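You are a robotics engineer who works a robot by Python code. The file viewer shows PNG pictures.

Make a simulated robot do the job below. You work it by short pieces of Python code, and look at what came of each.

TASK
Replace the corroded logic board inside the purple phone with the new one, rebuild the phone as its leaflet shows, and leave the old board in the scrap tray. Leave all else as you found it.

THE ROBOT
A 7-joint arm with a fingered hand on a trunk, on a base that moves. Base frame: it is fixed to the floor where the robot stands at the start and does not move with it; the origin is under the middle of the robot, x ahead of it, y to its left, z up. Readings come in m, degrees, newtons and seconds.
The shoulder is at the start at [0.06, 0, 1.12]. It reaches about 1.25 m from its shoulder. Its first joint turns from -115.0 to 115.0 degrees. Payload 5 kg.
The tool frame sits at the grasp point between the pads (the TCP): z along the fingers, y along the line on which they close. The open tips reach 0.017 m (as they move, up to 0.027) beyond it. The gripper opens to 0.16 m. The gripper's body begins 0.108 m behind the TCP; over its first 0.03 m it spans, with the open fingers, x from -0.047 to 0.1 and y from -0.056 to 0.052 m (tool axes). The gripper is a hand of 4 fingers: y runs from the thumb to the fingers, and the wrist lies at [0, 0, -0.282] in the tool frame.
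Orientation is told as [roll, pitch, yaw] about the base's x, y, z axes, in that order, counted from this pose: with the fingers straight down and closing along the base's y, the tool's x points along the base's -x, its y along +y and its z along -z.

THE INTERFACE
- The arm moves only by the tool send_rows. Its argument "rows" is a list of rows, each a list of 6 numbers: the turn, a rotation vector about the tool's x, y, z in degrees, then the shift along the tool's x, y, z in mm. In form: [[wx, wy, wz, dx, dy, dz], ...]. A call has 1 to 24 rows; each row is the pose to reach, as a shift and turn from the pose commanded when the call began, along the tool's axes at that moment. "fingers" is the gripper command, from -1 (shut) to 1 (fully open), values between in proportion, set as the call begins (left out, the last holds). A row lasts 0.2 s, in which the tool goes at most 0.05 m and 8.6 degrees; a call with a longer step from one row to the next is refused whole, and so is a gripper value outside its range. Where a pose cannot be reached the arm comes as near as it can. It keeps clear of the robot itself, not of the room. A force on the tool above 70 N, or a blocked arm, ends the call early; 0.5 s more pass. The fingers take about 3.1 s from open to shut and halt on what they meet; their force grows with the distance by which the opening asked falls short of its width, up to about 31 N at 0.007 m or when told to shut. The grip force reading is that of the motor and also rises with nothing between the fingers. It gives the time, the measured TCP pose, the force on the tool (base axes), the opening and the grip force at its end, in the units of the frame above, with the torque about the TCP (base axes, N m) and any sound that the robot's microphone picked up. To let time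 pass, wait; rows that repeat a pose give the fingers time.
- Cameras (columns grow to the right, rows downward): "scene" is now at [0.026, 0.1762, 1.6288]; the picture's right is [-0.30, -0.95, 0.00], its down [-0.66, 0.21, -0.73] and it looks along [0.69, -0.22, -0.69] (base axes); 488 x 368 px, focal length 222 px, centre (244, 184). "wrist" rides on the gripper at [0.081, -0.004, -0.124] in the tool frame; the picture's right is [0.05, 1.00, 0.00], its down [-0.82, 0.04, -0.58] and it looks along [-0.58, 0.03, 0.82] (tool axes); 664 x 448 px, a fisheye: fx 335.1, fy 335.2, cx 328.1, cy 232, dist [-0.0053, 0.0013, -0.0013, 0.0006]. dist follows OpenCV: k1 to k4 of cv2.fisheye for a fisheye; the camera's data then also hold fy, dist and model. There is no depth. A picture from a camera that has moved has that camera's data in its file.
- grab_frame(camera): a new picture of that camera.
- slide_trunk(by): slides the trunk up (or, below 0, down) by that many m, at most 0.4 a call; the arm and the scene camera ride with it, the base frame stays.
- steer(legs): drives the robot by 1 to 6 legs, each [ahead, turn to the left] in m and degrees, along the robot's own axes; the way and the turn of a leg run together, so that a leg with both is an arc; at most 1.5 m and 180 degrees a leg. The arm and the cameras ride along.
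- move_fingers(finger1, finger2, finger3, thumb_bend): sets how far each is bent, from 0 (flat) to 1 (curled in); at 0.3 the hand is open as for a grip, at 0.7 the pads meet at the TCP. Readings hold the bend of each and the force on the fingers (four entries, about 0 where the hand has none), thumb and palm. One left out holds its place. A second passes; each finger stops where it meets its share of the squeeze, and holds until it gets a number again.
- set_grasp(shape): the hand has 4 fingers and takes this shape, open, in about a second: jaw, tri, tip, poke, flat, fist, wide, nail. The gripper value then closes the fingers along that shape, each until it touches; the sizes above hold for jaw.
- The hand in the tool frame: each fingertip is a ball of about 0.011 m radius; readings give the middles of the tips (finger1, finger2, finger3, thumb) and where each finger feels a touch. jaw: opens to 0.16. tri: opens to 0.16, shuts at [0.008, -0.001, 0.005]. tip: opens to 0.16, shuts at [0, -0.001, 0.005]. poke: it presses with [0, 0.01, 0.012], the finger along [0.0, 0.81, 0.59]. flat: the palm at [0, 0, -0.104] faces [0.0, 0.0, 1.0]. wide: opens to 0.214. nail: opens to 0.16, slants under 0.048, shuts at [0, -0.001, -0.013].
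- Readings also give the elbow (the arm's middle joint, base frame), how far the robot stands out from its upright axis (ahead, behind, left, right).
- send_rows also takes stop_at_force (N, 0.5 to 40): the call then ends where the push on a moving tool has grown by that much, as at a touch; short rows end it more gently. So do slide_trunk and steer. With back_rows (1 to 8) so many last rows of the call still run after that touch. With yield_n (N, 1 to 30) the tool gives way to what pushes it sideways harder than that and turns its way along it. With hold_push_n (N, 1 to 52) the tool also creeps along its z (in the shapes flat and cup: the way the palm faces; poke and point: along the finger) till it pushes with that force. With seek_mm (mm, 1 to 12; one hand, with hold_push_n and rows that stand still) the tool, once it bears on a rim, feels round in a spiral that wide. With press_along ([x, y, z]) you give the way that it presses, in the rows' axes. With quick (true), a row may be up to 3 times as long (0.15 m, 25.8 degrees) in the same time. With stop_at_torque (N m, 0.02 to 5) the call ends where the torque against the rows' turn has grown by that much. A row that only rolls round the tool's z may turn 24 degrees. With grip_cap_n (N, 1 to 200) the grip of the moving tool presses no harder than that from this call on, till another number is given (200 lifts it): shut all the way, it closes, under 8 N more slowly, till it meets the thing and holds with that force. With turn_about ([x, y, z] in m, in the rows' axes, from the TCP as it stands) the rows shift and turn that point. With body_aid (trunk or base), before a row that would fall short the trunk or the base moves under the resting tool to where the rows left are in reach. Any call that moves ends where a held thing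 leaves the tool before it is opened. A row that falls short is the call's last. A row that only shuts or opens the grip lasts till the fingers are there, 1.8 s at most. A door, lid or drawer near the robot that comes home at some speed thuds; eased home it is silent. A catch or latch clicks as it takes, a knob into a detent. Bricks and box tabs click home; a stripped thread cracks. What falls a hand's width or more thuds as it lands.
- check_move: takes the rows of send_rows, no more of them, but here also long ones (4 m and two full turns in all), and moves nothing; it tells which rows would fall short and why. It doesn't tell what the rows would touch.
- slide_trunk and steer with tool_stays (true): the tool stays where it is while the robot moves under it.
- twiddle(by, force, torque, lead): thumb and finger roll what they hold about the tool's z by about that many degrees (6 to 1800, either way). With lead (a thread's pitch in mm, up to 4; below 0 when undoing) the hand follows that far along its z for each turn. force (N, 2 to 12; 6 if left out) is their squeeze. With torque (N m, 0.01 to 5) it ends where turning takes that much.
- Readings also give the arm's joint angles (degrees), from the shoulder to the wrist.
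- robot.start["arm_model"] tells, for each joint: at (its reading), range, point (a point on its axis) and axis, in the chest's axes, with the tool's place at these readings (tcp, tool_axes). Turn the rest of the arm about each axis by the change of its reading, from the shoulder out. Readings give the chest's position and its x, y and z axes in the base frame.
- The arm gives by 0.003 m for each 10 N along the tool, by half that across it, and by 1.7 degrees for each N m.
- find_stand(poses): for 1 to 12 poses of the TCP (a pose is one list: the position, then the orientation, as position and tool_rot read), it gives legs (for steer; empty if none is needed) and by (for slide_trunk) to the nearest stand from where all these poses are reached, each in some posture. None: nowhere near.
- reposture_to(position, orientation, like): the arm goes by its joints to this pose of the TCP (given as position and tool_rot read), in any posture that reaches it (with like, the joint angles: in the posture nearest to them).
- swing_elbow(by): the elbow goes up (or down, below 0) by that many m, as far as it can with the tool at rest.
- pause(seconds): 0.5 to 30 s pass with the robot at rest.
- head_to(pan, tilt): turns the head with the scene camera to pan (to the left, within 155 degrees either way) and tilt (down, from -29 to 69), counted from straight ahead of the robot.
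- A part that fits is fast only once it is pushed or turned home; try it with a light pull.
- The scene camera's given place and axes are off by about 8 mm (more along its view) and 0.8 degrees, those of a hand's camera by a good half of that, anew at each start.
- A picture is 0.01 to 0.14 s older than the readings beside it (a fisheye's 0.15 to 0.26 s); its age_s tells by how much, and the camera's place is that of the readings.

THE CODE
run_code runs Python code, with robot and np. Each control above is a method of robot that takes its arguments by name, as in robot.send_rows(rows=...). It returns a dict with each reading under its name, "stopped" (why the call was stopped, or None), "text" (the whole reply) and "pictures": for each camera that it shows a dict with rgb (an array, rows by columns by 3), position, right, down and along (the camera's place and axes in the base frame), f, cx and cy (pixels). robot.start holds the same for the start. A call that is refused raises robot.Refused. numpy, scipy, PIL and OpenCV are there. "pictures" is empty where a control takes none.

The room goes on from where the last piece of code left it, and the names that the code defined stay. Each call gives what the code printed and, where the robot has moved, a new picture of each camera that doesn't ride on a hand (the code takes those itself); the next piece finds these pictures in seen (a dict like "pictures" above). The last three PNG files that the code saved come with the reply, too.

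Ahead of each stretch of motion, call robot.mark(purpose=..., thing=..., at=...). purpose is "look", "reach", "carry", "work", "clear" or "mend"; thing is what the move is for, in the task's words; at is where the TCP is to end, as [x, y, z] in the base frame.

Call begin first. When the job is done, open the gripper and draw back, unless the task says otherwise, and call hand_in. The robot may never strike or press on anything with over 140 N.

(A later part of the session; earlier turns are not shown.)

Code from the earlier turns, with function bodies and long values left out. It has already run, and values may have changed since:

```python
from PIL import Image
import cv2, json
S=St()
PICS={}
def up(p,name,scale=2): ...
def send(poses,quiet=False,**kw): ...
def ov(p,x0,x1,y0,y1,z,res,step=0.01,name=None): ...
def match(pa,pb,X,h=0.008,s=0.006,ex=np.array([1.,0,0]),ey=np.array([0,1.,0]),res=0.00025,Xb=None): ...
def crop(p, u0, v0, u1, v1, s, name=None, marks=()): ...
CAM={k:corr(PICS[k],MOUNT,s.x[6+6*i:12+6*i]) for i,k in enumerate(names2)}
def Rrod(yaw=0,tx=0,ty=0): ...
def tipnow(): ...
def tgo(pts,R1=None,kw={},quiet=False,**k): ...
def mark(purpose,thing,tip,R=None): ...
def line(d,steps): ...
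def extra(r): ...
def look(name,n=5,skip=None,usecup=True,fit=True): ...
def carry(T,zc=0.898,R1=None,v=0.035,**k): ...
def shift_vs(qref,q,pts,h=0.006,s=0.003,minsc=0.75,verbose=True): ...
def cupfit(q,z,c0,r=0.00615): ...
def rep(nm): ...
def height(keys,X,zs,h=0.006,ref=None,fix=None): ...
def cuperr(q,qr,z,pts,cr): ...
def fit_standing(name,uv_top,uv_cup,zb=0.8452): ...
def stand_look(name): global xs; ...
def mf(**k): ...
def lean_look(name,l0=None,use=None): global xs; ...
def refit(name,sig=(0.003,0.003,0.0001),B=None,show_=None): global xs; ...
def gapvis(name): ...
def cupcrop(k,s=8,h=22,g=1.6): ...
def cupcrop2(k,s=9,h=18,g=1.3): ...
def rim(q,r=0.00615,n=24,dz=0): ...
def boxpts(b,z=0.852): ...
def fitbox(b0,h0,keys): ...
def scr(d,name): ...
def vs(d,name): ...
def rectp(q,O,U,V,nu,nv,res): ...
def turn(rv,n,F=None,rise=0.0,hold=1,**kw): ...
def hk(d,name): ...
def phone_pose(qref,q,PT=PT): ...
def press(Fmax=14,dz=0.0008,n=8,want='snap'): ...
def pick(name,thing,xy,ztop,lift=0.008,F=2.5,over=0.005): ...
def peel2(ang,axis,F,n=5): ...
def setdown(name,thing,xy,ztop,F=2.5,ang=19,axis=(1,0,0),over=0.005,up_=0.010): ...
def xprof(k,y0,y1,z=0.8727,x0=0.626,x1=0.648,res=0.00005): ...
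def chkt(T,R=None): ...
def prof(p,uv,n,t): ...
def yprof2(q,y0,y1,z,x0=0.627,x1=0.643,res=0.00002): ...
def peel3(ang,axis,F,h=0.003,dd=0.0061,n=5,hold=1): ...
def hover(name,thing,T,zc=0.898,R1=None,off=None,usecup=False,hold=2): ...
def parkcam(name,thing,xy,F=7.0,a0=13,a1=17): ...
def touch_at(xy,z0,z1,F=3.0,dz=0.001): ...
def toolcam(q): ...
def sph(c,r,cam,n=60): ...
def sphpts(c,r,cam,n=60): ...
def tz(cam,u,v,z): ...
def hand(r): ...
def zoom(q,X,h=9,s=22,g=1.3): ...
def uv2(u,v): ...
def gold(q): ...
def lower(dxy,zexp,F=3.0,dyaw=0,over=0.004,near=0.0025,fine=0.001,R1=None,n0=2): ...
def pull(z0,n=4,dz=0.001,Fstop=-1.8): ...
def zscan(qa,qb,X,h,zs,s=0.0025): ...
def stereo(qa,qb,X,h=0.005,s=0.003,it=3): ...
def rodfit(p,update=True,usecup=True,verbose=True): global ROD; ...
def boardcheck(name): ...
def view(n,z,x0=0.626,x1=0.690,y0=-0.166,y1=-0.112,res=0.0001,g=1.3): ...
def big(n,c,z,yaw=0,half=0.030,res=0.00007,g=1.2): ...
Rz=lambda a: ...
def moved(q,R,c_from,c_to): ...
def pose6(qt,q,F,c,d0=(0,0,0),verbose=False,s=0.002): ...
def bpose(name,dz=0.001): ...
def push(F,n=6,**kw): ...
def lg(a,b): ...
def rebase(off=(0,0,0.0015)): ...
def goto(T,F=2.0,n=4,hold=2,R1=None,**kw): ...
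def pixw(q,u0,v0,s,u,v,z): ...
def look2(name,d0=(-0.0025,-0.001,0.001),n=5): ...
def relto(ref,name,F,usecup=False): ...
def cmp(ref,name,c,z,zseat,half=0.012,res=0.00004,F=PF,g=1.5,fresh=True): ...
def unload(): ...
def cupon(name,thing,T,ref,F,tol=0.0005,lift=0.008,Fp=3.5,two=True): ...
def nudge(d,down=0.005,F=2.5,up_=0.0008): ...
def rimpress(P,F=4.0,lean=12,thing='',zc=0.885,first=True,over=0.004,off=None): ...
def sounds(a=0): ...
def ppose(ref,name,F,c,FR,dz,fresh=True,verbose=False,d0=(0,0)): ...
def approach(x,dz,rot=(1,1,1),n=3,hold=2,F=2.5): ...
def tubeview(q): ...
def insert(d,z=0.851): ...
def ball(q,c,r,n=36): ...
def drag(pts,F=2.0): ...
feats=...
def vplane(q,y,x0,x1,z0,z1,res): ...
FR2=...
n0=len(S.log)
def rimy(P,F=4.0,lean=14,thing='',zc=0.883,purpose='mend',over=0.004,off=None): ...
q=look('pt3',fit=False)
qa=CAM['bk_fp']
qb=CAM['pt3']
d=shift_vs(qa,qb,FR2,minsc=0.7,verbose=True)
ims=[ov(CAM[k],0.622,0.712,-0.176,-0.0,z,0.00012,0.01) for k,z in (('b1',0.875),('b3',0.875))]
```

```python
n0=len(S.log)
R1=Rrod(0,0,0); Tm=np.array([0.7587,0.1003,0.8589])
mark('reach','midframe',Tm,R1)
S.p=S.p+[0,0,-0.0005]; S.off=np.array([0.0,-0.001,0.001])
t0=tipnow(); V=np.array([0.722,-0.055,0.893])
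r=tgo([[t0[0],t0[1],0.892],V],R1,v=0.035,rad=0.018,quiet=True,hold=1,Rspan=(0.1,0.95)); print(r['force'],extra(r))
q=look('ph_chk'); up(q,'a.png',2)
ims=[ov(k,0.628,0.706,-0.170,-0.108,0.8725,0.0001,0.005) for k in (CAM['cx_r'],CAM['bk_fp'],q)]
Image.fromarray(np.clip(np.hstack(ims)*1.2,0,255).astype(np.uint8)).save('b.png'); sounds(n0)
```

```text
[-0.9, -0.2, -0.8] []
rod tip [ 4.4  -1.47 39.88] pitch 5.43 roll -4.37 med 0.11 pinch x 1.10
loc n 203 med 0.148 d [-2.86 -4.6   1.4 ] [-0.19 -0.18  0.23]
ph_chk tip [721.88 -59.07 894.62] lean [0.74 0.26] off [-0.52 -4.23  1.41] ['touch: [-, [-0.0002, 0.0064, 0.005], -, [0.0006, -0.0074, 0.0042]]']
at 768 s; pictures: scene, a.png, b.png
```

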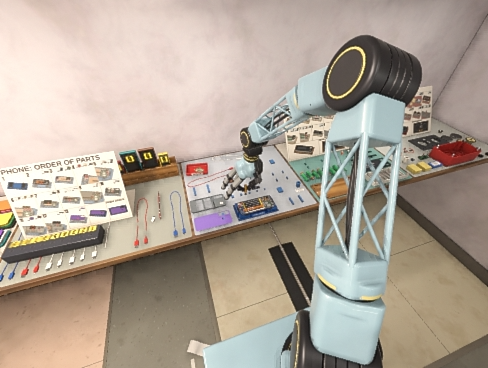

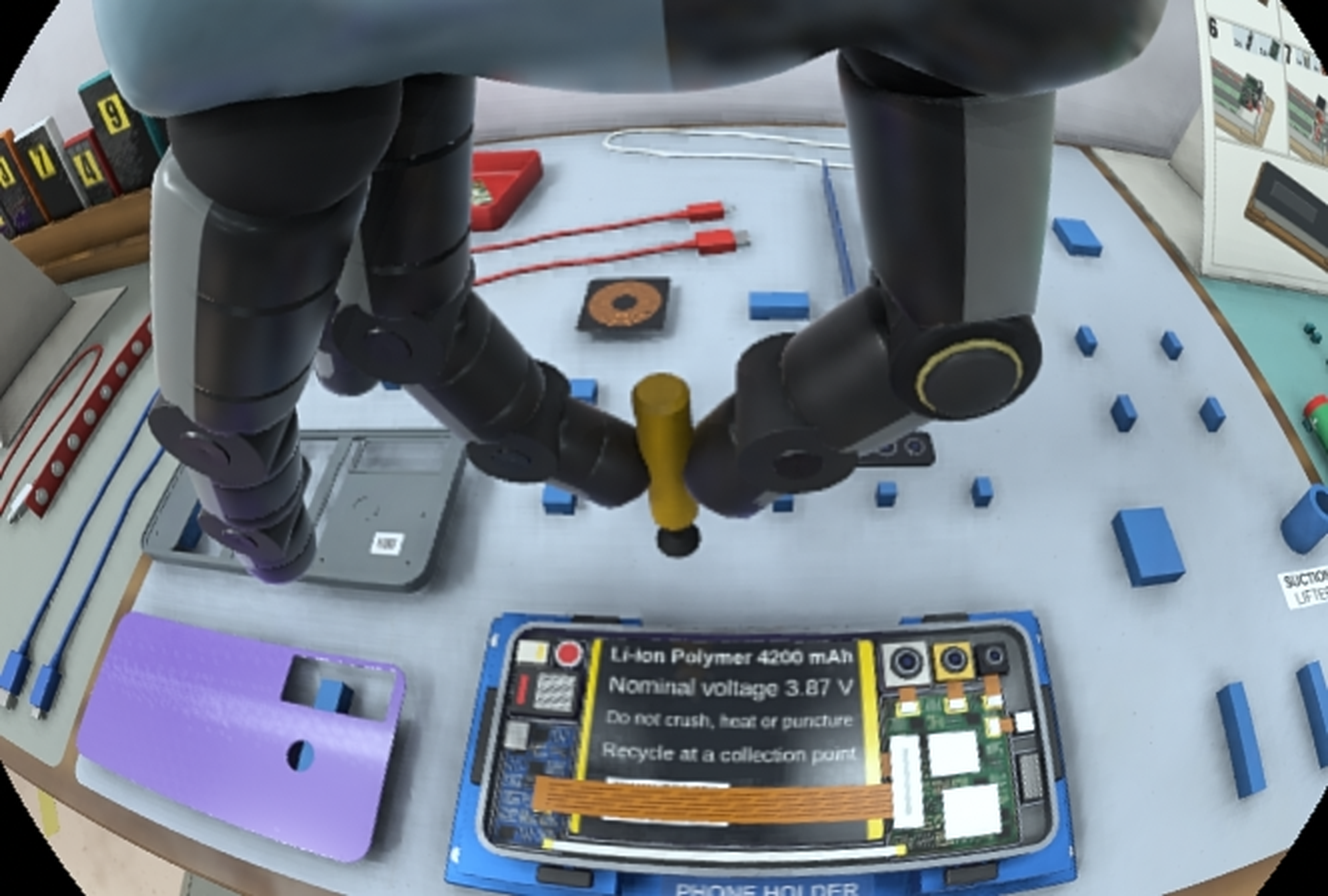

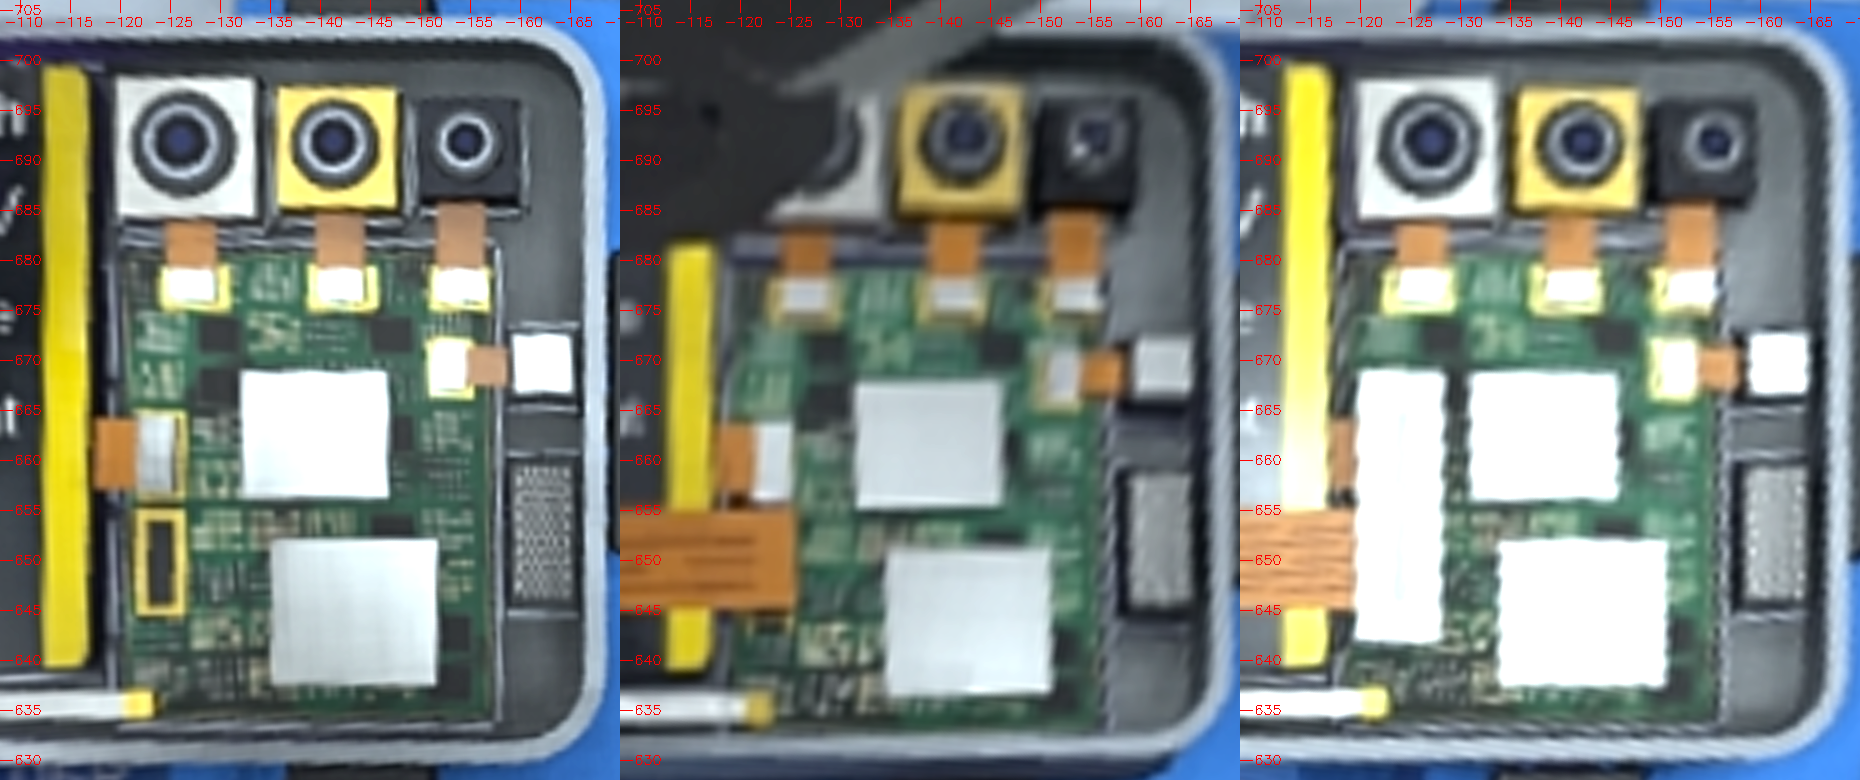

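```python
pts={'big':(0.6914,-0.1265,0.8752,0.005),'yellow':(0.6916,-0.1415,0.8745,0.005),'black':(0.6916,-0.1547,0.874,0.004),'front':(0.6697,-0.162,0.872,0.004),'speaker':(0.652,-0.162,0.872,0.006),'chip1':(0.644,-0.143,0.8713,0.009),'plugY':(0.677,-0.142,0.8715,0.003),'plugB':(0.677,-0.1275,0.8715,0.003),'plugK':(0.677,-0.154,0.8715,0.003),'battY':(0.640,-0.1145,0.8725,0.0025),'coaxf':(0.6356,-0.1218,0.872,0.002)}
for nb in ('bt_q','bt_p','fx_p','bk_fp','ph_chk'):
    out=[]
    for k,p_ in pts.items():
        try:
            X,res,sc=stereo(CAM['cx_r'],CAM[nb],p_[:3],p_[3]); out.append('%s %.2f(%.2f)'%(k,X[2]*1000,sc))
        except Exception as e: out.append(k+' -')
    print(nb,np.round(CAM[nb]['position'],3),' '.join(out))
print(np.round(CAM['cx_r']['position'],3))
for k,p_ in {'brk':(0.645,-0.1237,0.8739,0.005),'flexY':(0.645,-0.114,0.873,0.003),'flexend':(0.6497,-0.023,0.8731,0.006),'battY':(0.640,-0.1145,0.8725,0.0025),'coaxf':(0.6356,-0.1218,0.872,0.002)}.items():
    o=[]
    for na,nb in (('e1','brk_c'),('e1','flex_c'),('e1','ph_chk'),('pt3','ph_chk'),('e1','pt3')):
        X,res,sc=stereo(CAM[na],CAM[nb],p_[:3],p_[3]); o.append('%.2f(%.2f)'%(X[2]*1000,sc))
    print(k,o)
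```

```text
bt_q [ 0.562 -0.146  1.021] big 885.50(0.56) yellow 868.12(0.11) black 873.65(0.42) front 871.73(0.96) speaker 871.25(0.78) chip1 870.46(0.90) plugY 869.96(0.88) plugB 870.22(0.90) plugK 870.30(0.86) battY 872.28(0.90) coaxf 870.55(0.82)
bt_p [ 0.563 -0.095  1.035] big 873.74(0.51) yellow 873.36(0.83) black 873.99(0.75) front 871.90(0.95) speaker 871.50(0.59) chip1 870.48(0.92) plugY 870.80(0.85) plugB 869.88(0.93) plugK 870.14(0.81) battY 872.61(0.89) coaxf 870.90(0.90)
fx_p [ 0.548 -0.091  1.036] big 873.97(0.54) yellow 874.80(-1.00) black 874.55(0.22) front 871.92(0.93) speaker 871.09(0.59) chip1 870.22(0.91) plugY 869.79(0.88) plugB 869.91(0.73) plugK 869.86(0.89) battY 872.03(0.85) coaxf 871.77(0.95)
bk_fp [ 0.56  -0.093  1.04 ] big 874.01(0.33) yellow 873.94(0.83) black 874.40(0.66) front 872.33(0.94) speaker 871.51(0.60) chip1 870.73(0.92) plugY 870.94(0.88) plugB 870.80(0.93) plugK 870.96(0.82) battY 872.95(0.85) coaxf 872.31(0.86)
ph_chk [ 0.62  -0.076  1.058] big 873.88(0.92) yellow 873.73(0.90) black 874.22(0.89) front 871.78(0.95) speaker 872.84(0.56) chip1 870.30(0.94) plugY 870.46(0.92) plugB 870.49(0.92) plugK 869.93(0.92) battY 872.41(0.90) coaxf 871.74(0.96)
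[ 0.644 -0.167  1.004]
brk ['871.78(0.60)', '880.05(0.35)', '872.87(0.77)', '873.31(0.90)', '867.90(0.89)']
flexY ['873.58(0.94)', '872.59(0.97)', '871.97(0.94)', '872.48(0.92)', '865.14(0.98)']
flexend ['876.06(0.89)', '872.46(0.89)', '872.24(0.89)', '873.03(0.75)', '865.19(0.86)']
battY ['872.17(0.95)', '872.27(0.96)', '871.73(0.95)', '872.30(0.95)', '867.73(0.98)']
coaxf ['872.84(0.94)', '870.87(0.84)', '871.80(0.74)', '871.35(0.96)', '865.82(0.83)']
at 768 s; pictures: none, as the robot has not moved
```

```python
n0=len(S.log)
ROD=PICS['bk_o']['rod'].copy(); S.tip=PICS['bk_o']['tip'].copy(); S.ax=PICS['bk_o']['ax'].copy()
S.off=np.array([-0.0008,-0.002,0.0012]); R1=Rrod(0,0,0)
r=tgo([Tm+[-0.004,-0.016,0.028]-S.off,Tm+[0,0,0.005]-S.off],R1,v=0.035,rad=0.018,quiet=True,hold=2); print(r['force'],extra(r))
q=look('mf_h',usecup=False); up(q,'a.png',2)
ims=[ov(CAM[k],0.712,0.80,0.03,0.206,0.8589,0.00012,0.01) for k in ('mid_p','mf_h')]
Image.fromarray(np.clip(np.vstack(ims)*1.2,0,255).astype(np.uint8)).save('b.png'); sounds(n0)
```

```text
[-0.2, -0.7, -0.6] []
rod tip [ 4.7  -1.42 39.91] pitch 5.91 roll -4.31 med 0.19 pinch x 1.10
loc n 274 med 0.112 d [-1.06 -1.76 -1.07] [-0.25 -0.12  0.06]
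mf_h tip [760.42 101.44 863.95] lean [0.13 0.31] off [ 0.82 -1.07  1.11] ['touch: [-, [0.0002, 0.0058, 0.0051], -, [-0.0003, -0.0063, 0.0041]]']
at 770 s; pictures: scene, a.png, b.png
```

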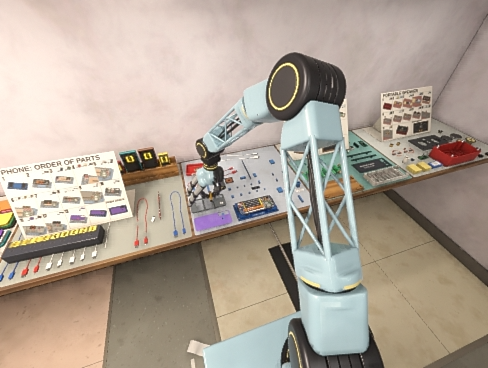

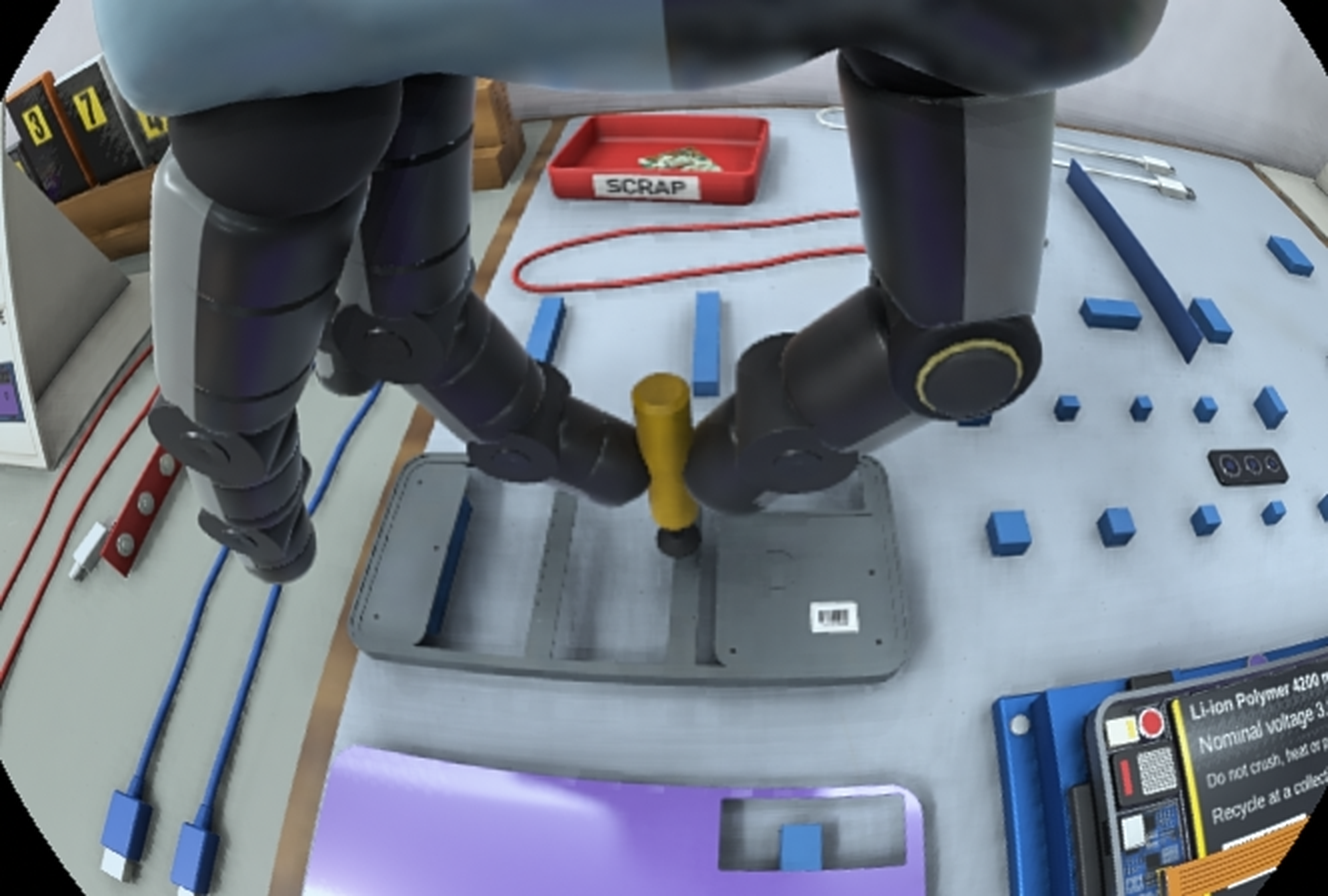

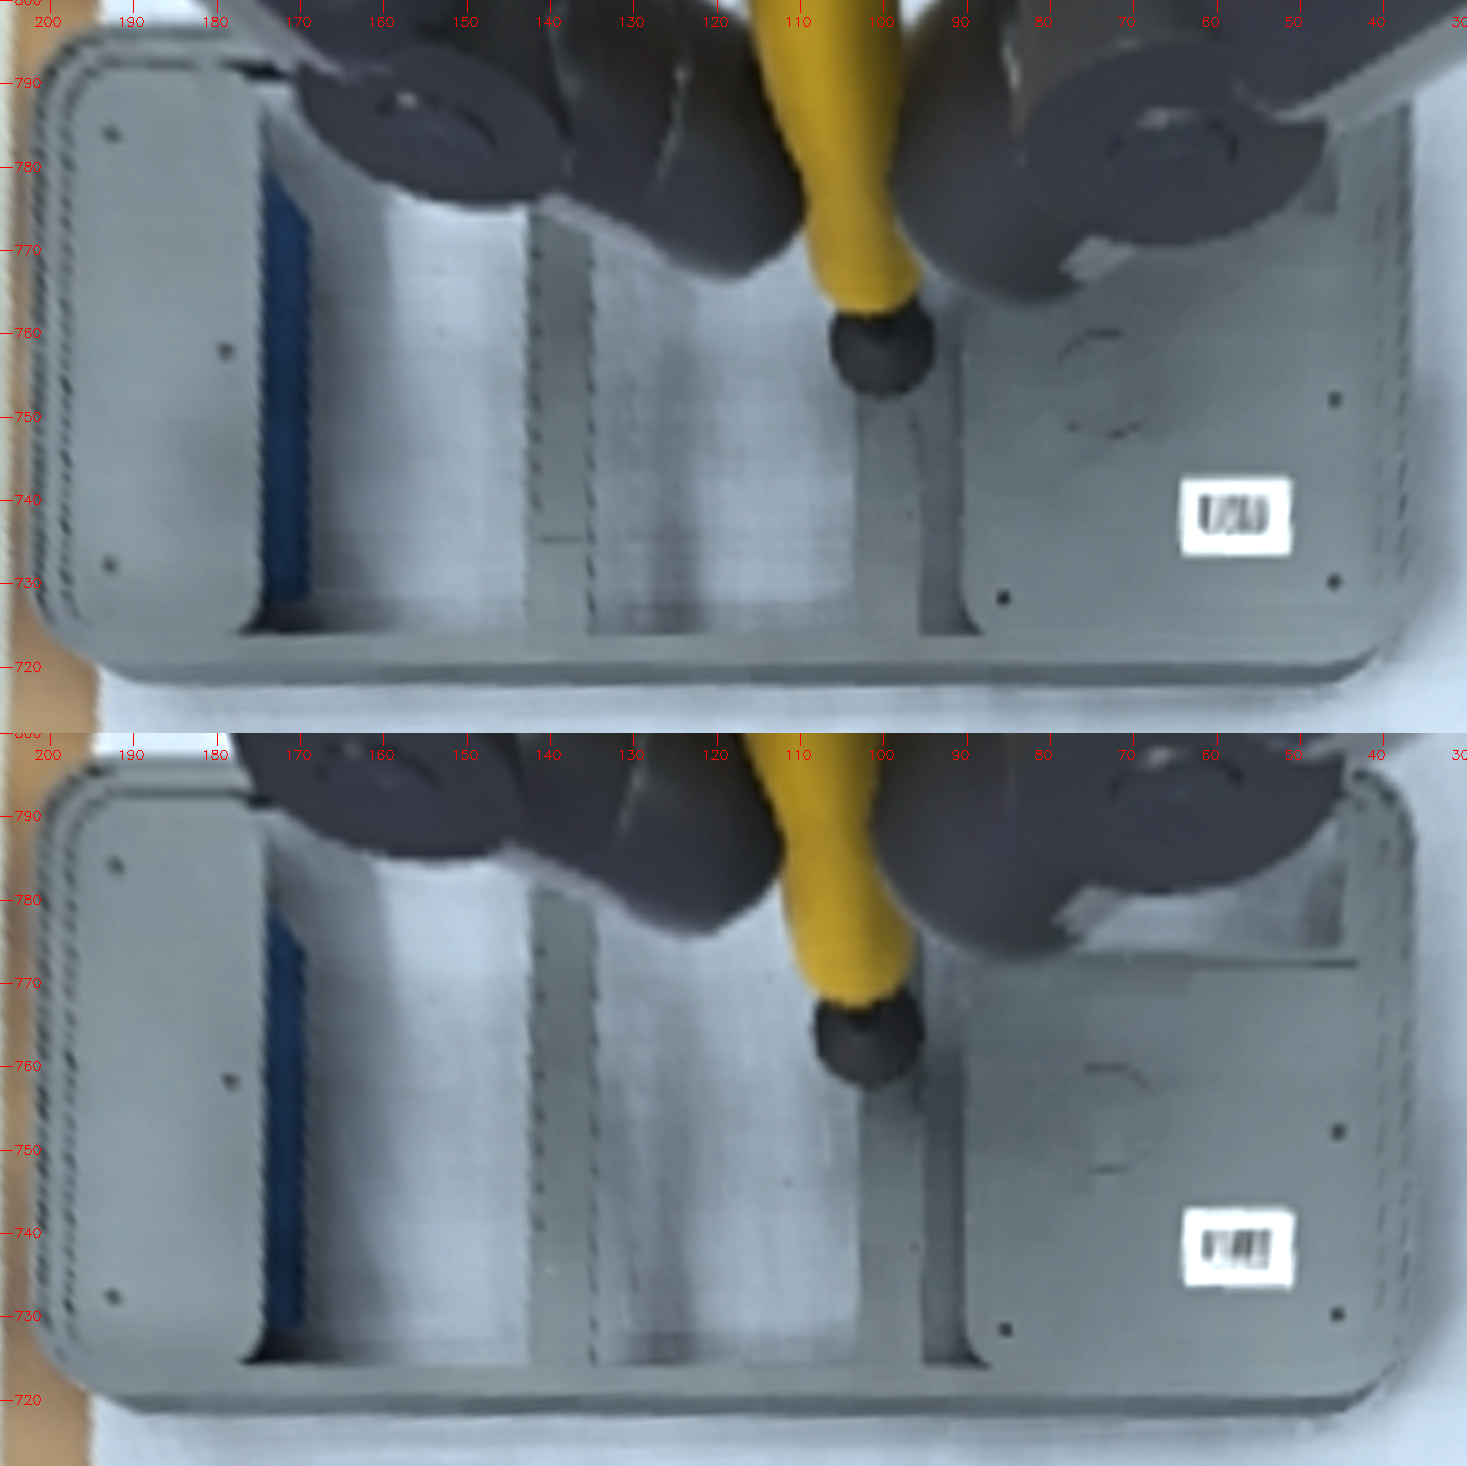

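```python
n0=len(S.log)
Tm=np.array([0.7583,0.0993,0.8589])
mark('work','midframe',Tm+[0,0,0.008])
r=goto(Tm+[0,0,0.002],F=0,n=2,hold=2); q=look('mf_h2',usecup=False)
d=Tm-q['tipw']; print(d*1000); d=np.where(np.abs(d)>0.0004,d,0)
r=lower(d[:2],Tm[2],F=4.0,near=0.001,n0=1,over=0.005)
q=look('mf_c',usecup=False)
ps_=line([0,0,0.012],[1,1,1.5,2,2.5]); r=send(ps_+[ps_[-1]],quiet=True); print(r['force'],extra(r))
q=look('mf_o',usecup=False)
ims=[ov(CAM[k],0.712,0.80,0.03,0.206,z,0.00012,0.01) for k,z in (('mf_c',0.8589),('mf_o',q['tipw'][2]))]
Image.fromarray(np.clip(np.vstack(ims)*1.2,0,255).astype(np.uint8)).save('b.png'); sounds(n0)
```

```text
pos [0.7596, 0.0994, 0.9004] F [0.2, -0.2, 0.5] w 0.0106 grip 30.8 ff [0.1, 28.2, 0.0, 0.0, 28.2, 0.0] tips [-0.0005, 0.0135, 0.0059] [0.0004, -0.0155, 0.0031] ['touch: [-, [0.0002, 0.0055, 0.0051], -, [-0.0001, -0.0071, 0.0035]]'] None
rod tip [ 4.71 -1.4  39.91] pitch 5.92 roll -4.28 med 0.20 pinch x 1.10
loc n 274 med 0.124 d [-0.55 -2.02  2.02] [-0.17 -0.09  0.13]
mf_h2 tip [756.91  99.22 861.72] lean [0.27 0.42] off [-0.56 -1.17  1.93] ['touch: [-, [0.0002, 0.0055, 0.0051], -, [-0.0001, -0.0071, 0.0035]]']
[ 1.3899  0.0794 -2.8208]
lower: stopped in row 6:  of 7 tip [758.9 100.4 856.9] F [0.8, -0.3, 0.6] 31.1 []
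rod tip [ 4.88 -1.65 39.82] pitch 6.23 roll -4.59 med 0.12 pinch x 1.10
loc n 271 med 0.126 d [-0.63 -2.3   2.48] [-0.17 -0.04  0.16]
mf_c tip [758.7   98.76 858.48] lean [-0.04  0.08] off [ 0.02 -1.38  1.5 ] ['touch: [-, [0.0, 0.0067, 0.0043], -, [-0.0002, -0.0066, 0.0031]]']
[0.1, -0.4, -0.1] []
rod tip [ 4.71 -1.42 39.89] pitch 5.92 roll -4.31 med 0.19 pinch x 1.10
loc n 272 med 0.137 d [-2.45 -2.07  0.7 ] [-0.25 -0.19  0.15]
mf_o tip [757.68  97.97 870.01] lean [0.22 0.3 ] off [-1.18 -2.4   1.05] ['touch: [-, [-0.0004, 0.0057, 0.0048], -, [0.0002, -0.0066, 0.0044]]']
at 774 s; pictures: scene, b.png
```

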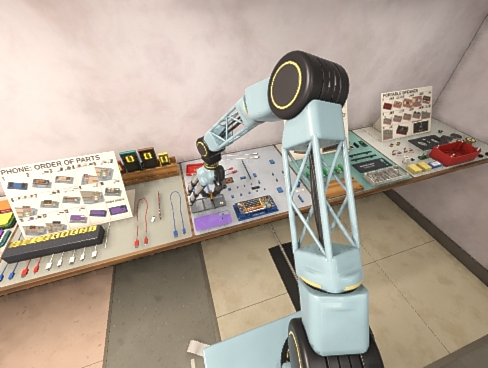

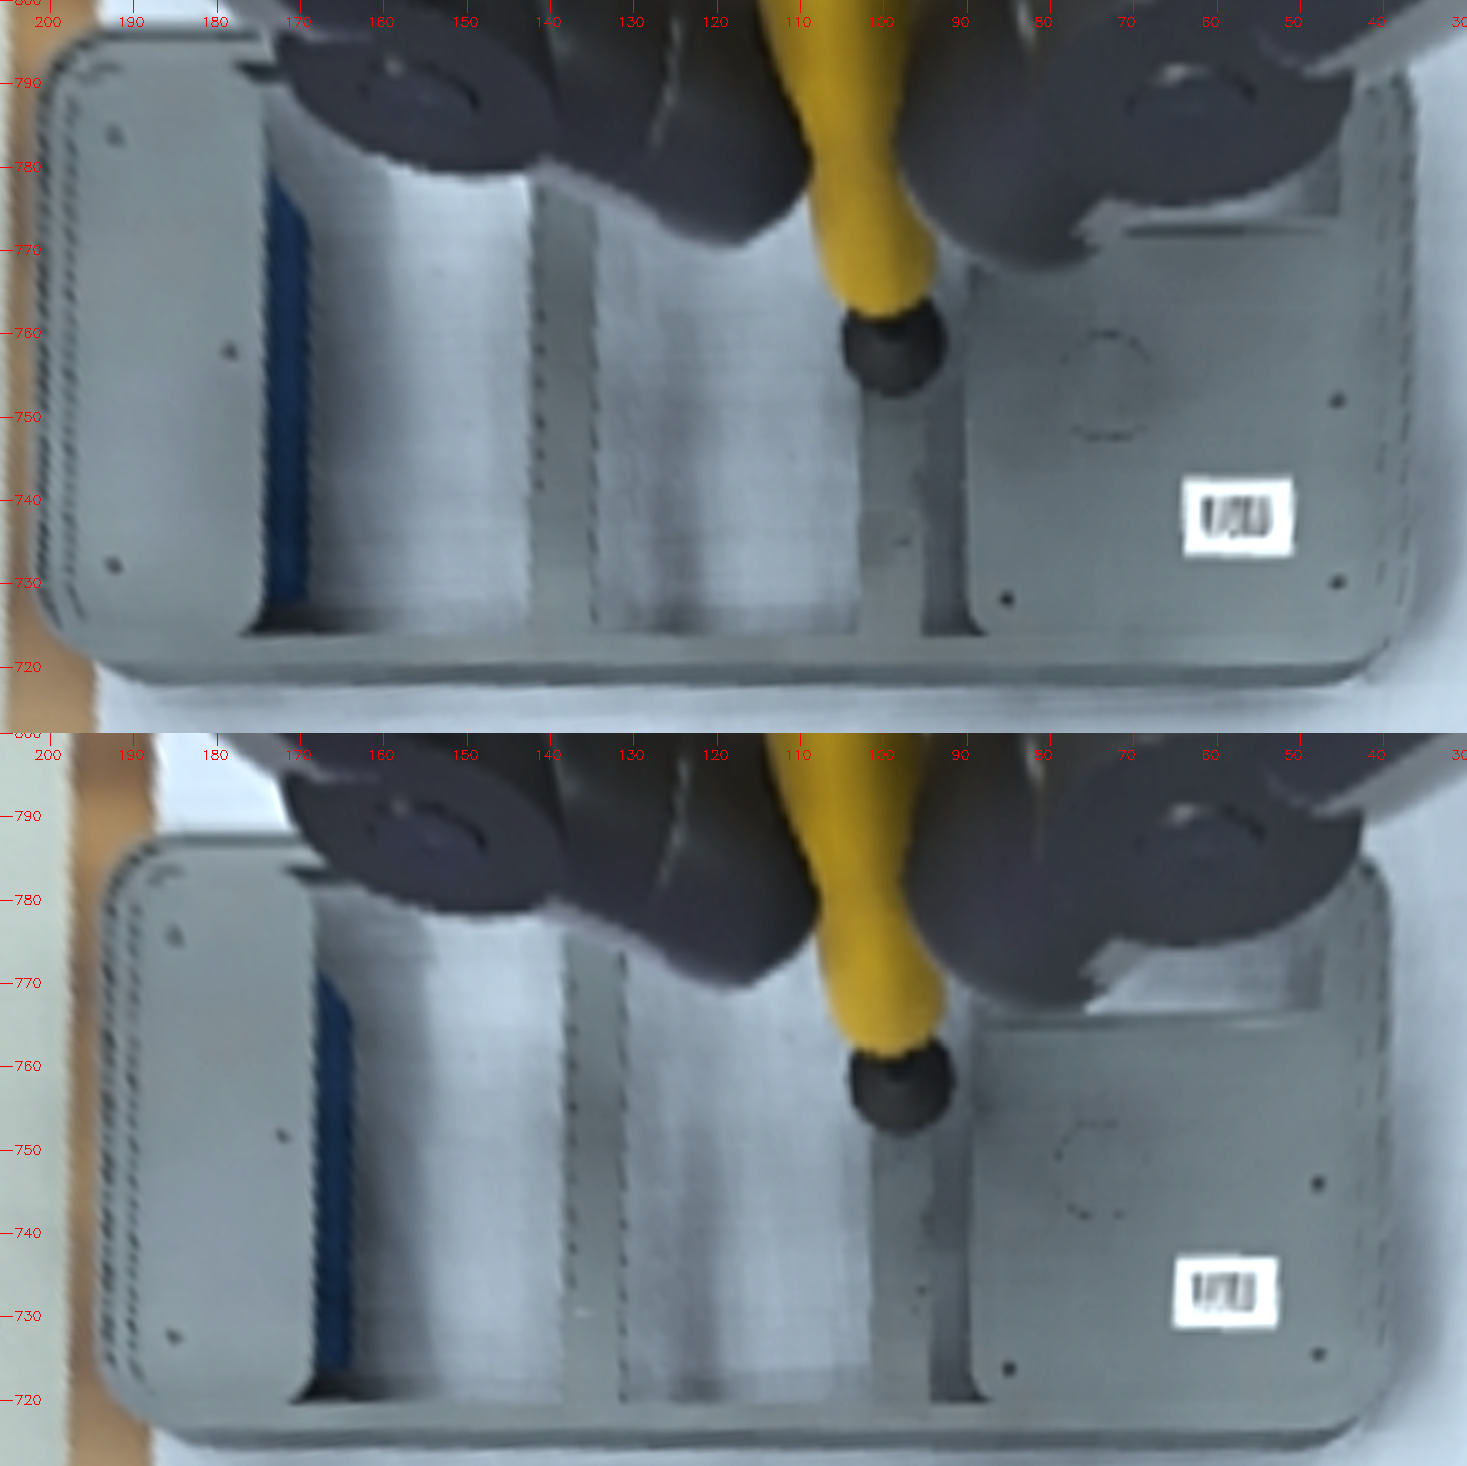

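```python
n0=len(S.log)
Tm=np.array([0.7585,0.0996,0.8586])
mark('mend','midframe',Tm+[0,0,0.008])
S.off=np.array([-0.0004,-0.0016,0.0015])
r=goto(Tm+[0,0,0.002],F=0,n=3,hold=2); q=look('mf_h3',usecup=False)
d=Tm-q['tipw']; print(d*1000); d=np.where(np.abs(d)>0.0004,d,0)
r=lower(d[:2],Tm[2],F=7.0,near=0.001,n0=1,over=0.006)
q=look('mf_c2',usecup=False)
ps_=line([0,0,0.009],[1,1,1.5,2]); r=send(ps_+[ps_[-1]],quiet=True); print(r['force'],extra(r))
q=look('mf_o2',usecup=False)
ims=[ov(CAM[k],0.712,0.80,0.03,0.206,z,0.00012,0.01) for k,z in (('mf_c2',0.8589),('mf_o2',q['tipw'][2]))]
Image.fromarray(np.clip(np.vstack(ims)*1.2,0,255).astype(np.uint8)).save('b.png'); sounds(n0)
```

```text
pos [0.7605, 0.1008, 0.8984] F [0.4, 0.2, -0.7] w 0.0106 grip 30.8 ff [0.0, 28.2, 0.0, 0.0, 28.3, 0.1] tips [-0.0005, 0.0135, 0.0059] [0.0004, -0.0155, 0.0031] ['touch: [-, [0.0007, 0.0056, 0.0054], -, [0.0001, -0.0069, 0.0041]]'] None
rod tip [ 4.69 -1.49 39.9 ] pitch 5.89 roll -4.39 med 0.11 pinch x 1.10
loc n 277 med 0.133 d [-1.22 -2.09  0.68] [-0.19 -0.16  0.17]
mf_h3 tip [758.29 100.02 859.52] lean [0.27 0.33] off [-0.63 -1.12  0.44] ['touch: [-, [0.0007, 0.0056, 0.0054], -, [0.0001, -0.0069, 0.0041]]']
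[ 0.2124 -0.4153 -0.9239]
lower: stopped in row 8:  of 8 tip [758.9 100.7 855.7] F [0.4, 0.9, 2.9] 31.0 []
rod tip [ 4.79 -1.86 39.71] pitch 6.09 roll -5.18 med 0.13 pinch x 1.10
loc n 276 med 0.13 d [-1.28 -1.62  1.57] [-0.2  -0.09  0.1 ]
mf_c2 tip [758.91  98.99 858.03] lean [ 0.08 -0.55] off [ 0.11 -1.34  2.14] ['touch: [-, [0.0001, 0.0065, 0.0044], -, [-0.0003, -0.0066, 0.0037]]']
[0.5, -0.5, -0.9] []
rod tip [ 4.55 -1.49 39.86] pitch 5.66 roll -4.48 med 0.21 pinch x 1.10
loc n 273 med 0.13 d [-0.27 -2.71 -1.24] [-0.2  -0.12  0.11]
mf_o2 tip [758.55  98.92 864.02] lean [0.53 0.21] off [-0.5  -1.79 -0.77] ['touch: [-, [0.0007, 0.006, 0.0047], -, [0.0001, -0.0068, 0.0039]]']
at 778 s; pictures: scene, b.png
```

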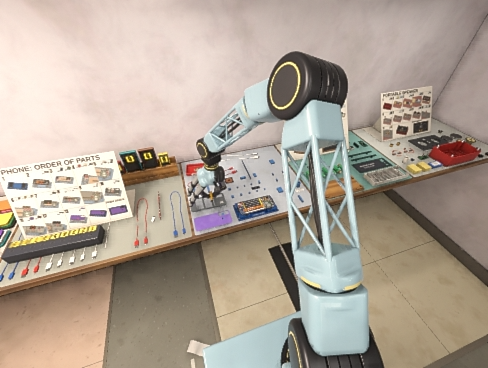

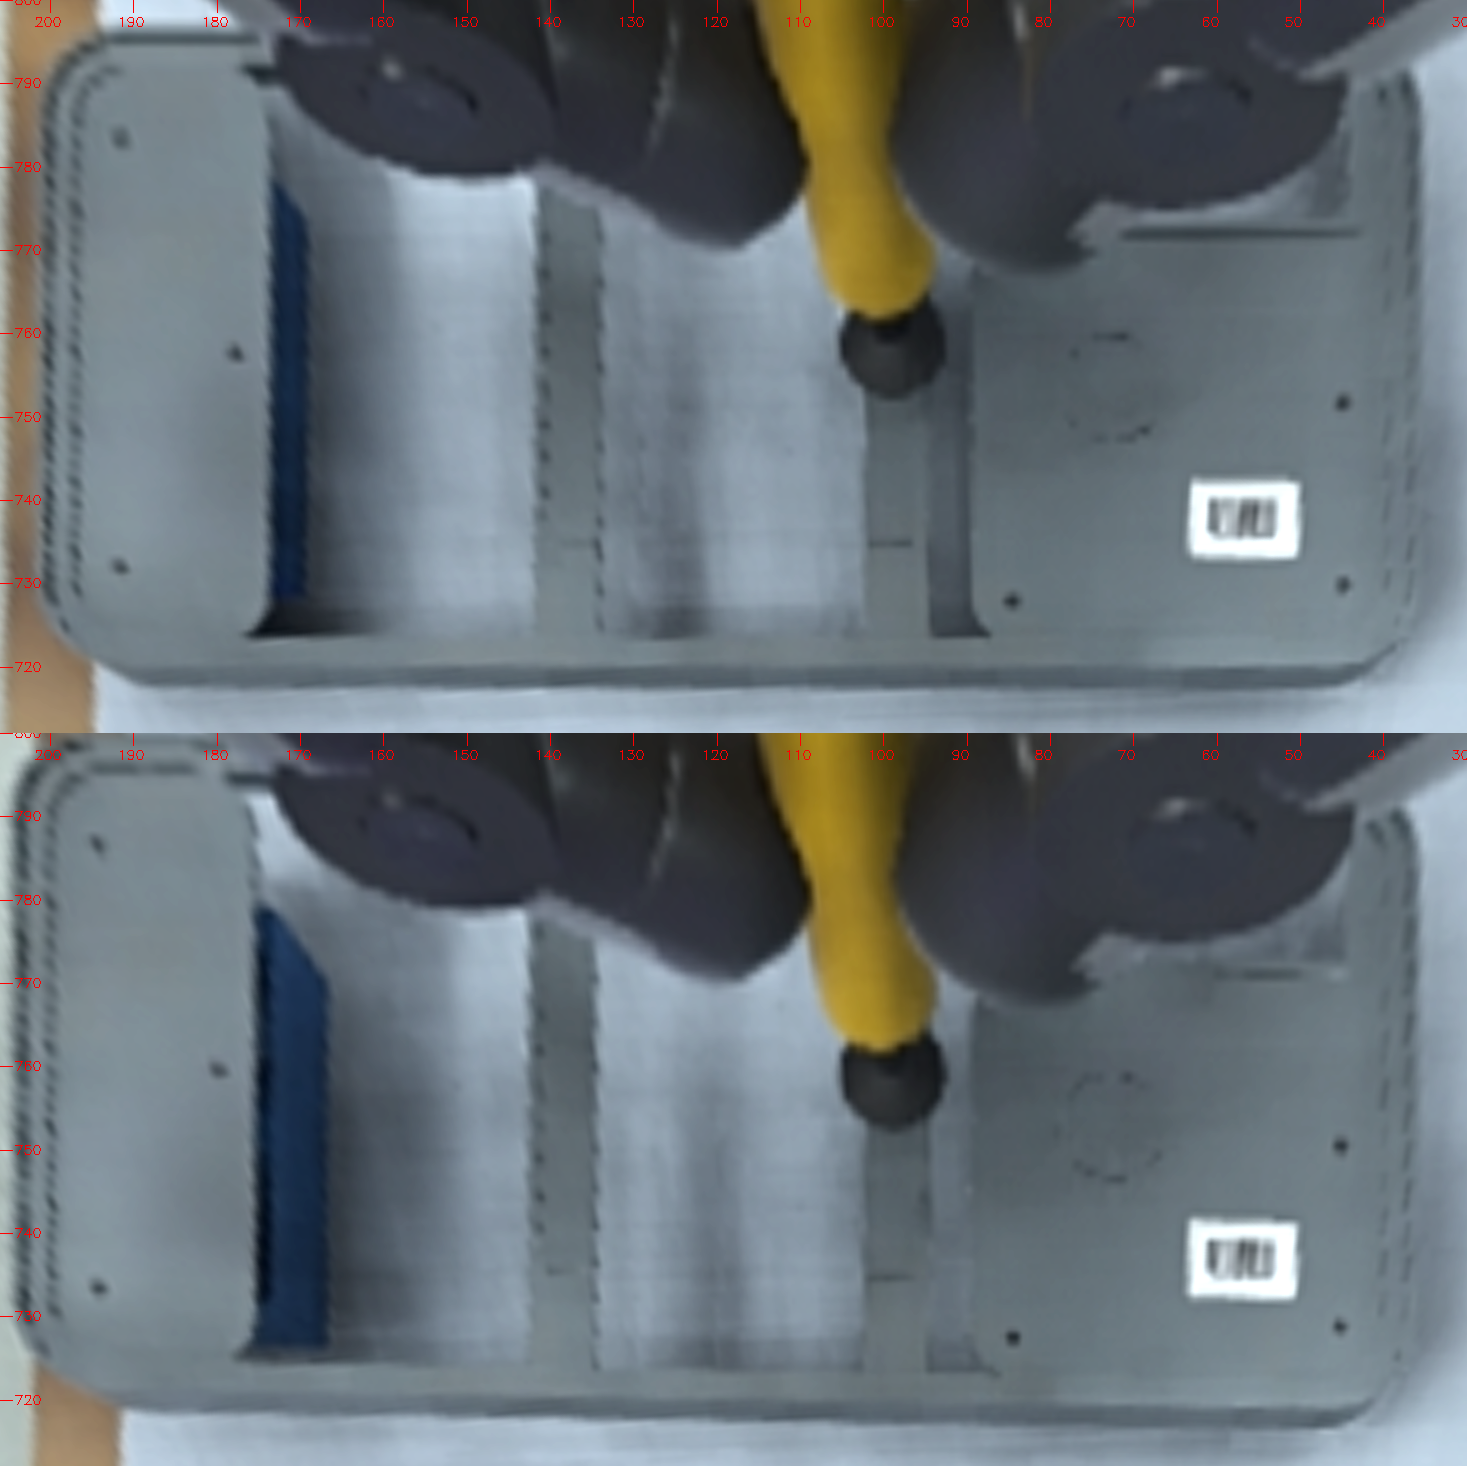

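```python
n0=len(S.log)
FM=[(0.6465,-0.1493,0.875,0.008),(0.6365,-0.1213,0.875,0.003),(0.6384,-0.161,0.875,0.003),(0.6605,-0.161,0.875,0.003),(0.6665,-0.028,0.875,0.003),(0.6927,-0.014,0.875,0.003),(0.6406,-0.014,0.875,0.003),(0.634,-0.0315,0.875,0.003),(0.634,-0.117,0.875,0.003),(0.6335,-0.0715,0.875,0.003),(0.6335,-0.1035,0.875,0.003)]
FH=[(0.6245,-0.035,0.870,0.006),(0.6245,-0.143,0.870,0.006),(0.6195,-0.09,0.85,0.008),(0.6225,-0.181,0.85,0.004),(0.6225,0.003,0.85,0.004)]
Ts=np.array([0.6677,-0.1069,0.8746]); R1=Rrod(0,-1.5,0)
mark('carry','midframe',Ts,R1)
S.p=S.p+[0,0,-0.002]; S.off=np.array([0.0006,-0.002,0.0015])
r=carry(Ts+[0,0,0.013],0.902,R1,hold=2); print(r['force'],r['stopped'],extra(r))
q=look('mf_ph',usecup=False); up(q,'a.png',2)
d=shift_vs(CAM['b3'],q,FH,minsc=0.7); print(d*1000)
x=ppose('b3','mf_ph',FM,(0.6677,-0.1069,0.875),FH,q['tipw'][2]-0.8746,fresh=False,verbose=True); sounds(n0)
```

```text
[0.5, 0.0, -0.6] None []
rod tip [ 4.73 -1.33 39.87] pitch 5.97 roll -4.29 med 0.16 pinch x 1.10
loc n 201 med 0.153 d [-0.49 -2.05  0.33] [ 0.06 -0.19  0.37]
mf_ph tip [ 667.05 -105.93  888.29] lean [-0.   -1.17] off [ 0.14 -1.19  2.21] ['touch: [-, [0.0004, 0.0055, 0.0051], -, [0.0004, -0.0061, 0.0035]]']
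    [624.5 -35.  870. ] [0.49 0.01] 0.85
    [ 624.5 -143.   870. ] [ 1.21 -1.84] 0.76
    [619.5 -90.  850. ] [ 0.2  -0.05] 0.97
    [ 622.5 -181.   850. ] [0.01 0.05] 0.98
    [622.5   3.  850. ] [ 0.07 -0.5 ] 0.98
[ 0.1968 -0.0481  0.    ]
    [624.5 -35.  870. ] [0.49 0.01] 0.85
    [ 624.5 -143.   870. ] [ 1.21 -1.84] 0.76
    [619.5 -90.  850. ] [ 0.2  -0.05] 0.97
    [ 622.5 -181.   850. ] [0.01 0.05] 0.98
    [622.5   3.  850. ] [ 0.07 -0.5 ] 0.98
   [ 646.5 -149.3  875. ] [0.03 0.04] 0.96
   [ 636.5 -121.3  875. ] [-0.03  0.03] 0.97
   [ 638.4 -161.   875. ] [ 0.   -0.02] 0.98
   [ 660.5 -161.   875. ] [-0.03 -0.13] 0.97
   [666.5 -28.  875. ] [0.01 0.03] 0.94
   [692.7 -14.  875. ] [-0.05  0.02] 0.98
   [640.6 -14.  875. ] [0.17 0.07] 0.97
   [634.  -31.5 875. ] [-0.04 -0.09] 0.72
   [ 634. -117.  875.] [-3.  -1.7] -1.0
   [633.5 -71.5 875. ] [ 0.05 -0.01] 0.76
   [ 633.5 -103.5  875. ] [-3.   0.4] -1.0
mf_ph part [-0.28  0.83 13.28] [ 0.76 -0.12  0.33] res 0.05 9 frame [ 0.2  -0.05  0.  ] tip dz 13.69
at 781 s; pictures: scene, a.png
```

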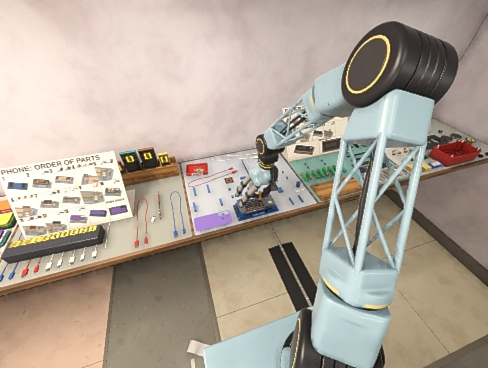

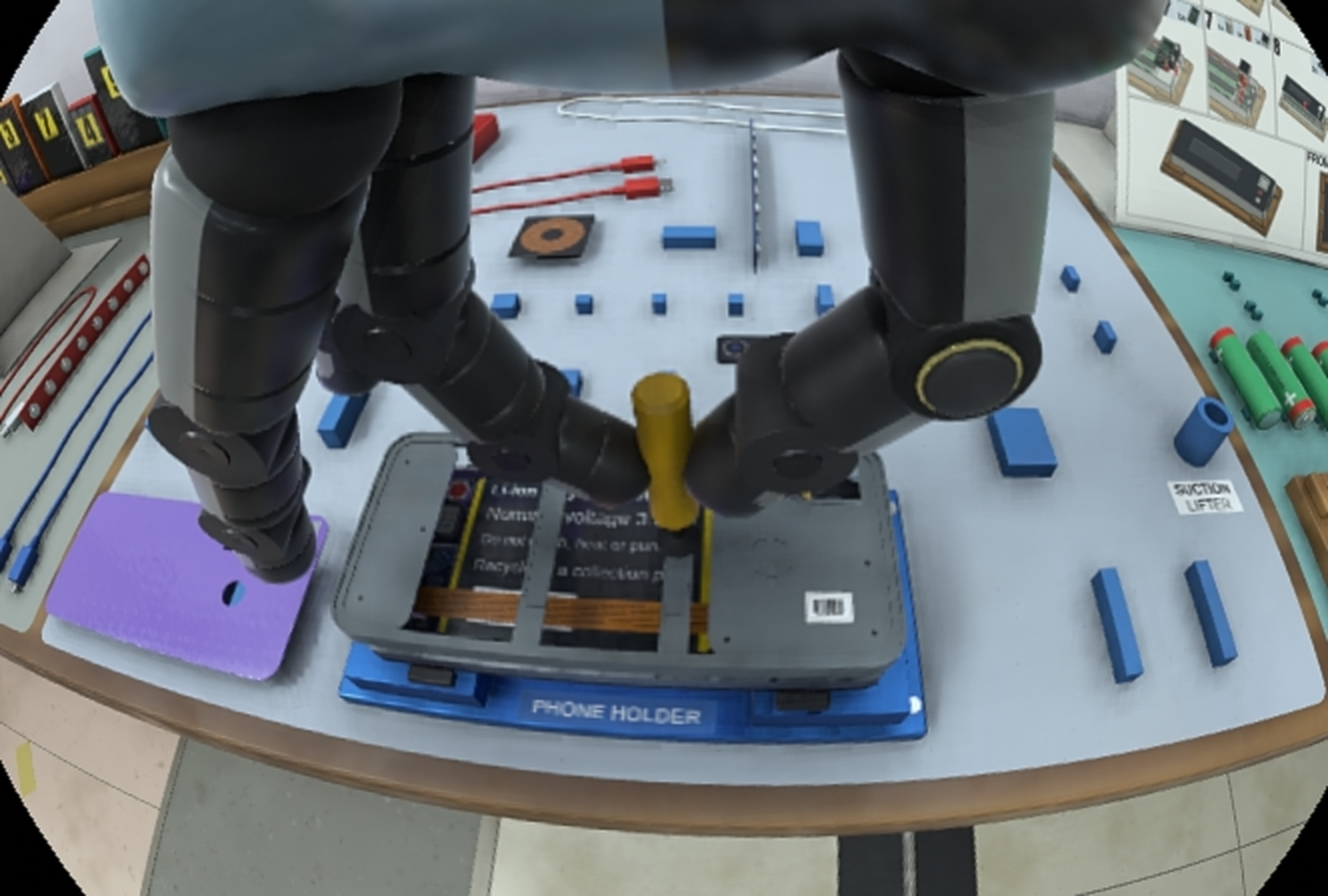

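```python
cM=(0.6677,-0.1069,0.875)
x2=ppose('b2','mf_ph',FM,cM,FH,0.0133,fresh=False)
xb=ppose('b2','b3',FM,cM,FH,0,fresh=False)
xb=ppose('b2','b1',FM,cM,FH,0.001,fresh=False)
xb=ppose('b2','mid_o',FM,cM,FH,0.010,fresh=False)
```

```text
mf_ph part [-0.38  0.82 13.56] [0.59 0.06 0.22] res 0.03 7 frame [-0.08 -0.29  0.  ] tip dz 13.3
b3 part [ 0.36  0.18 -0.32] [ 0.11 -0.25  0.11] res 0.06 11 frame [-0.35 -0.51  0.  ] tip dz 0
b1 part [-0.41 -0.09  1.31] [ 0.15  0.36 -0.01] res 0.06 10 frame [0.33 0.18 0.  ] tip dz 1.0
mid_o part [-0.58 -0.68  9.23] [ 1.5  -0.22  0.25] res 0.04 7 frame [ 0.11 -0.02  0.  ] tip dz 10.0
at 781 s; pictures: none, as the robot has not moved
```

```python
n0=len(S.log)
xa=(x+x2)/2
r=approach(xa,0.0075,F=2.0)
x=ppose('b3','mf_ph2',FM,cM,FH,0.0075); x2=ppose('b2','mf_ph2',FM,cM,FH,0.0075,fresh=False); sounds(n0)
crop(CAM['mf_ph2'],150,200,480,380,4,'a.png');
```

```text
approach None [0.0, -0.2, 0.5] []
rod tip [ 4.76 -1.49 39.83] pitch 6.03 roll -4.40 med 0.19 pinch x 1.10
loc n 203 med 0.143 d [-0.22 -3.02  0.33] [ 0.   -0.29  0.24]
mf_ph2 tip [ 668.39 -107.5   883.09] lean [-0.24 -1.82] off [ 1.18 -1.78  2.89] ['touch: [-, [-0.0008, 0.0059, 0.0052], -, [-0.0005, -0.0067, 0.0039]]']
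mf_ph2 part [ 1.34 -0.68  7.75] [-0.01  0.13 -0.39] res 0.07 9 frame [ 0.12 -0.07  0.  ] tip dz 7.5
mf_ph2 part [ 0.8  -0.5   8.33] [ 0.05  0.24 -0.31] res 0.05 7 frame [ 0.07 -0.38  0.  ] tip dz 7.5
at 783 s; pictures: scene, a.png
```

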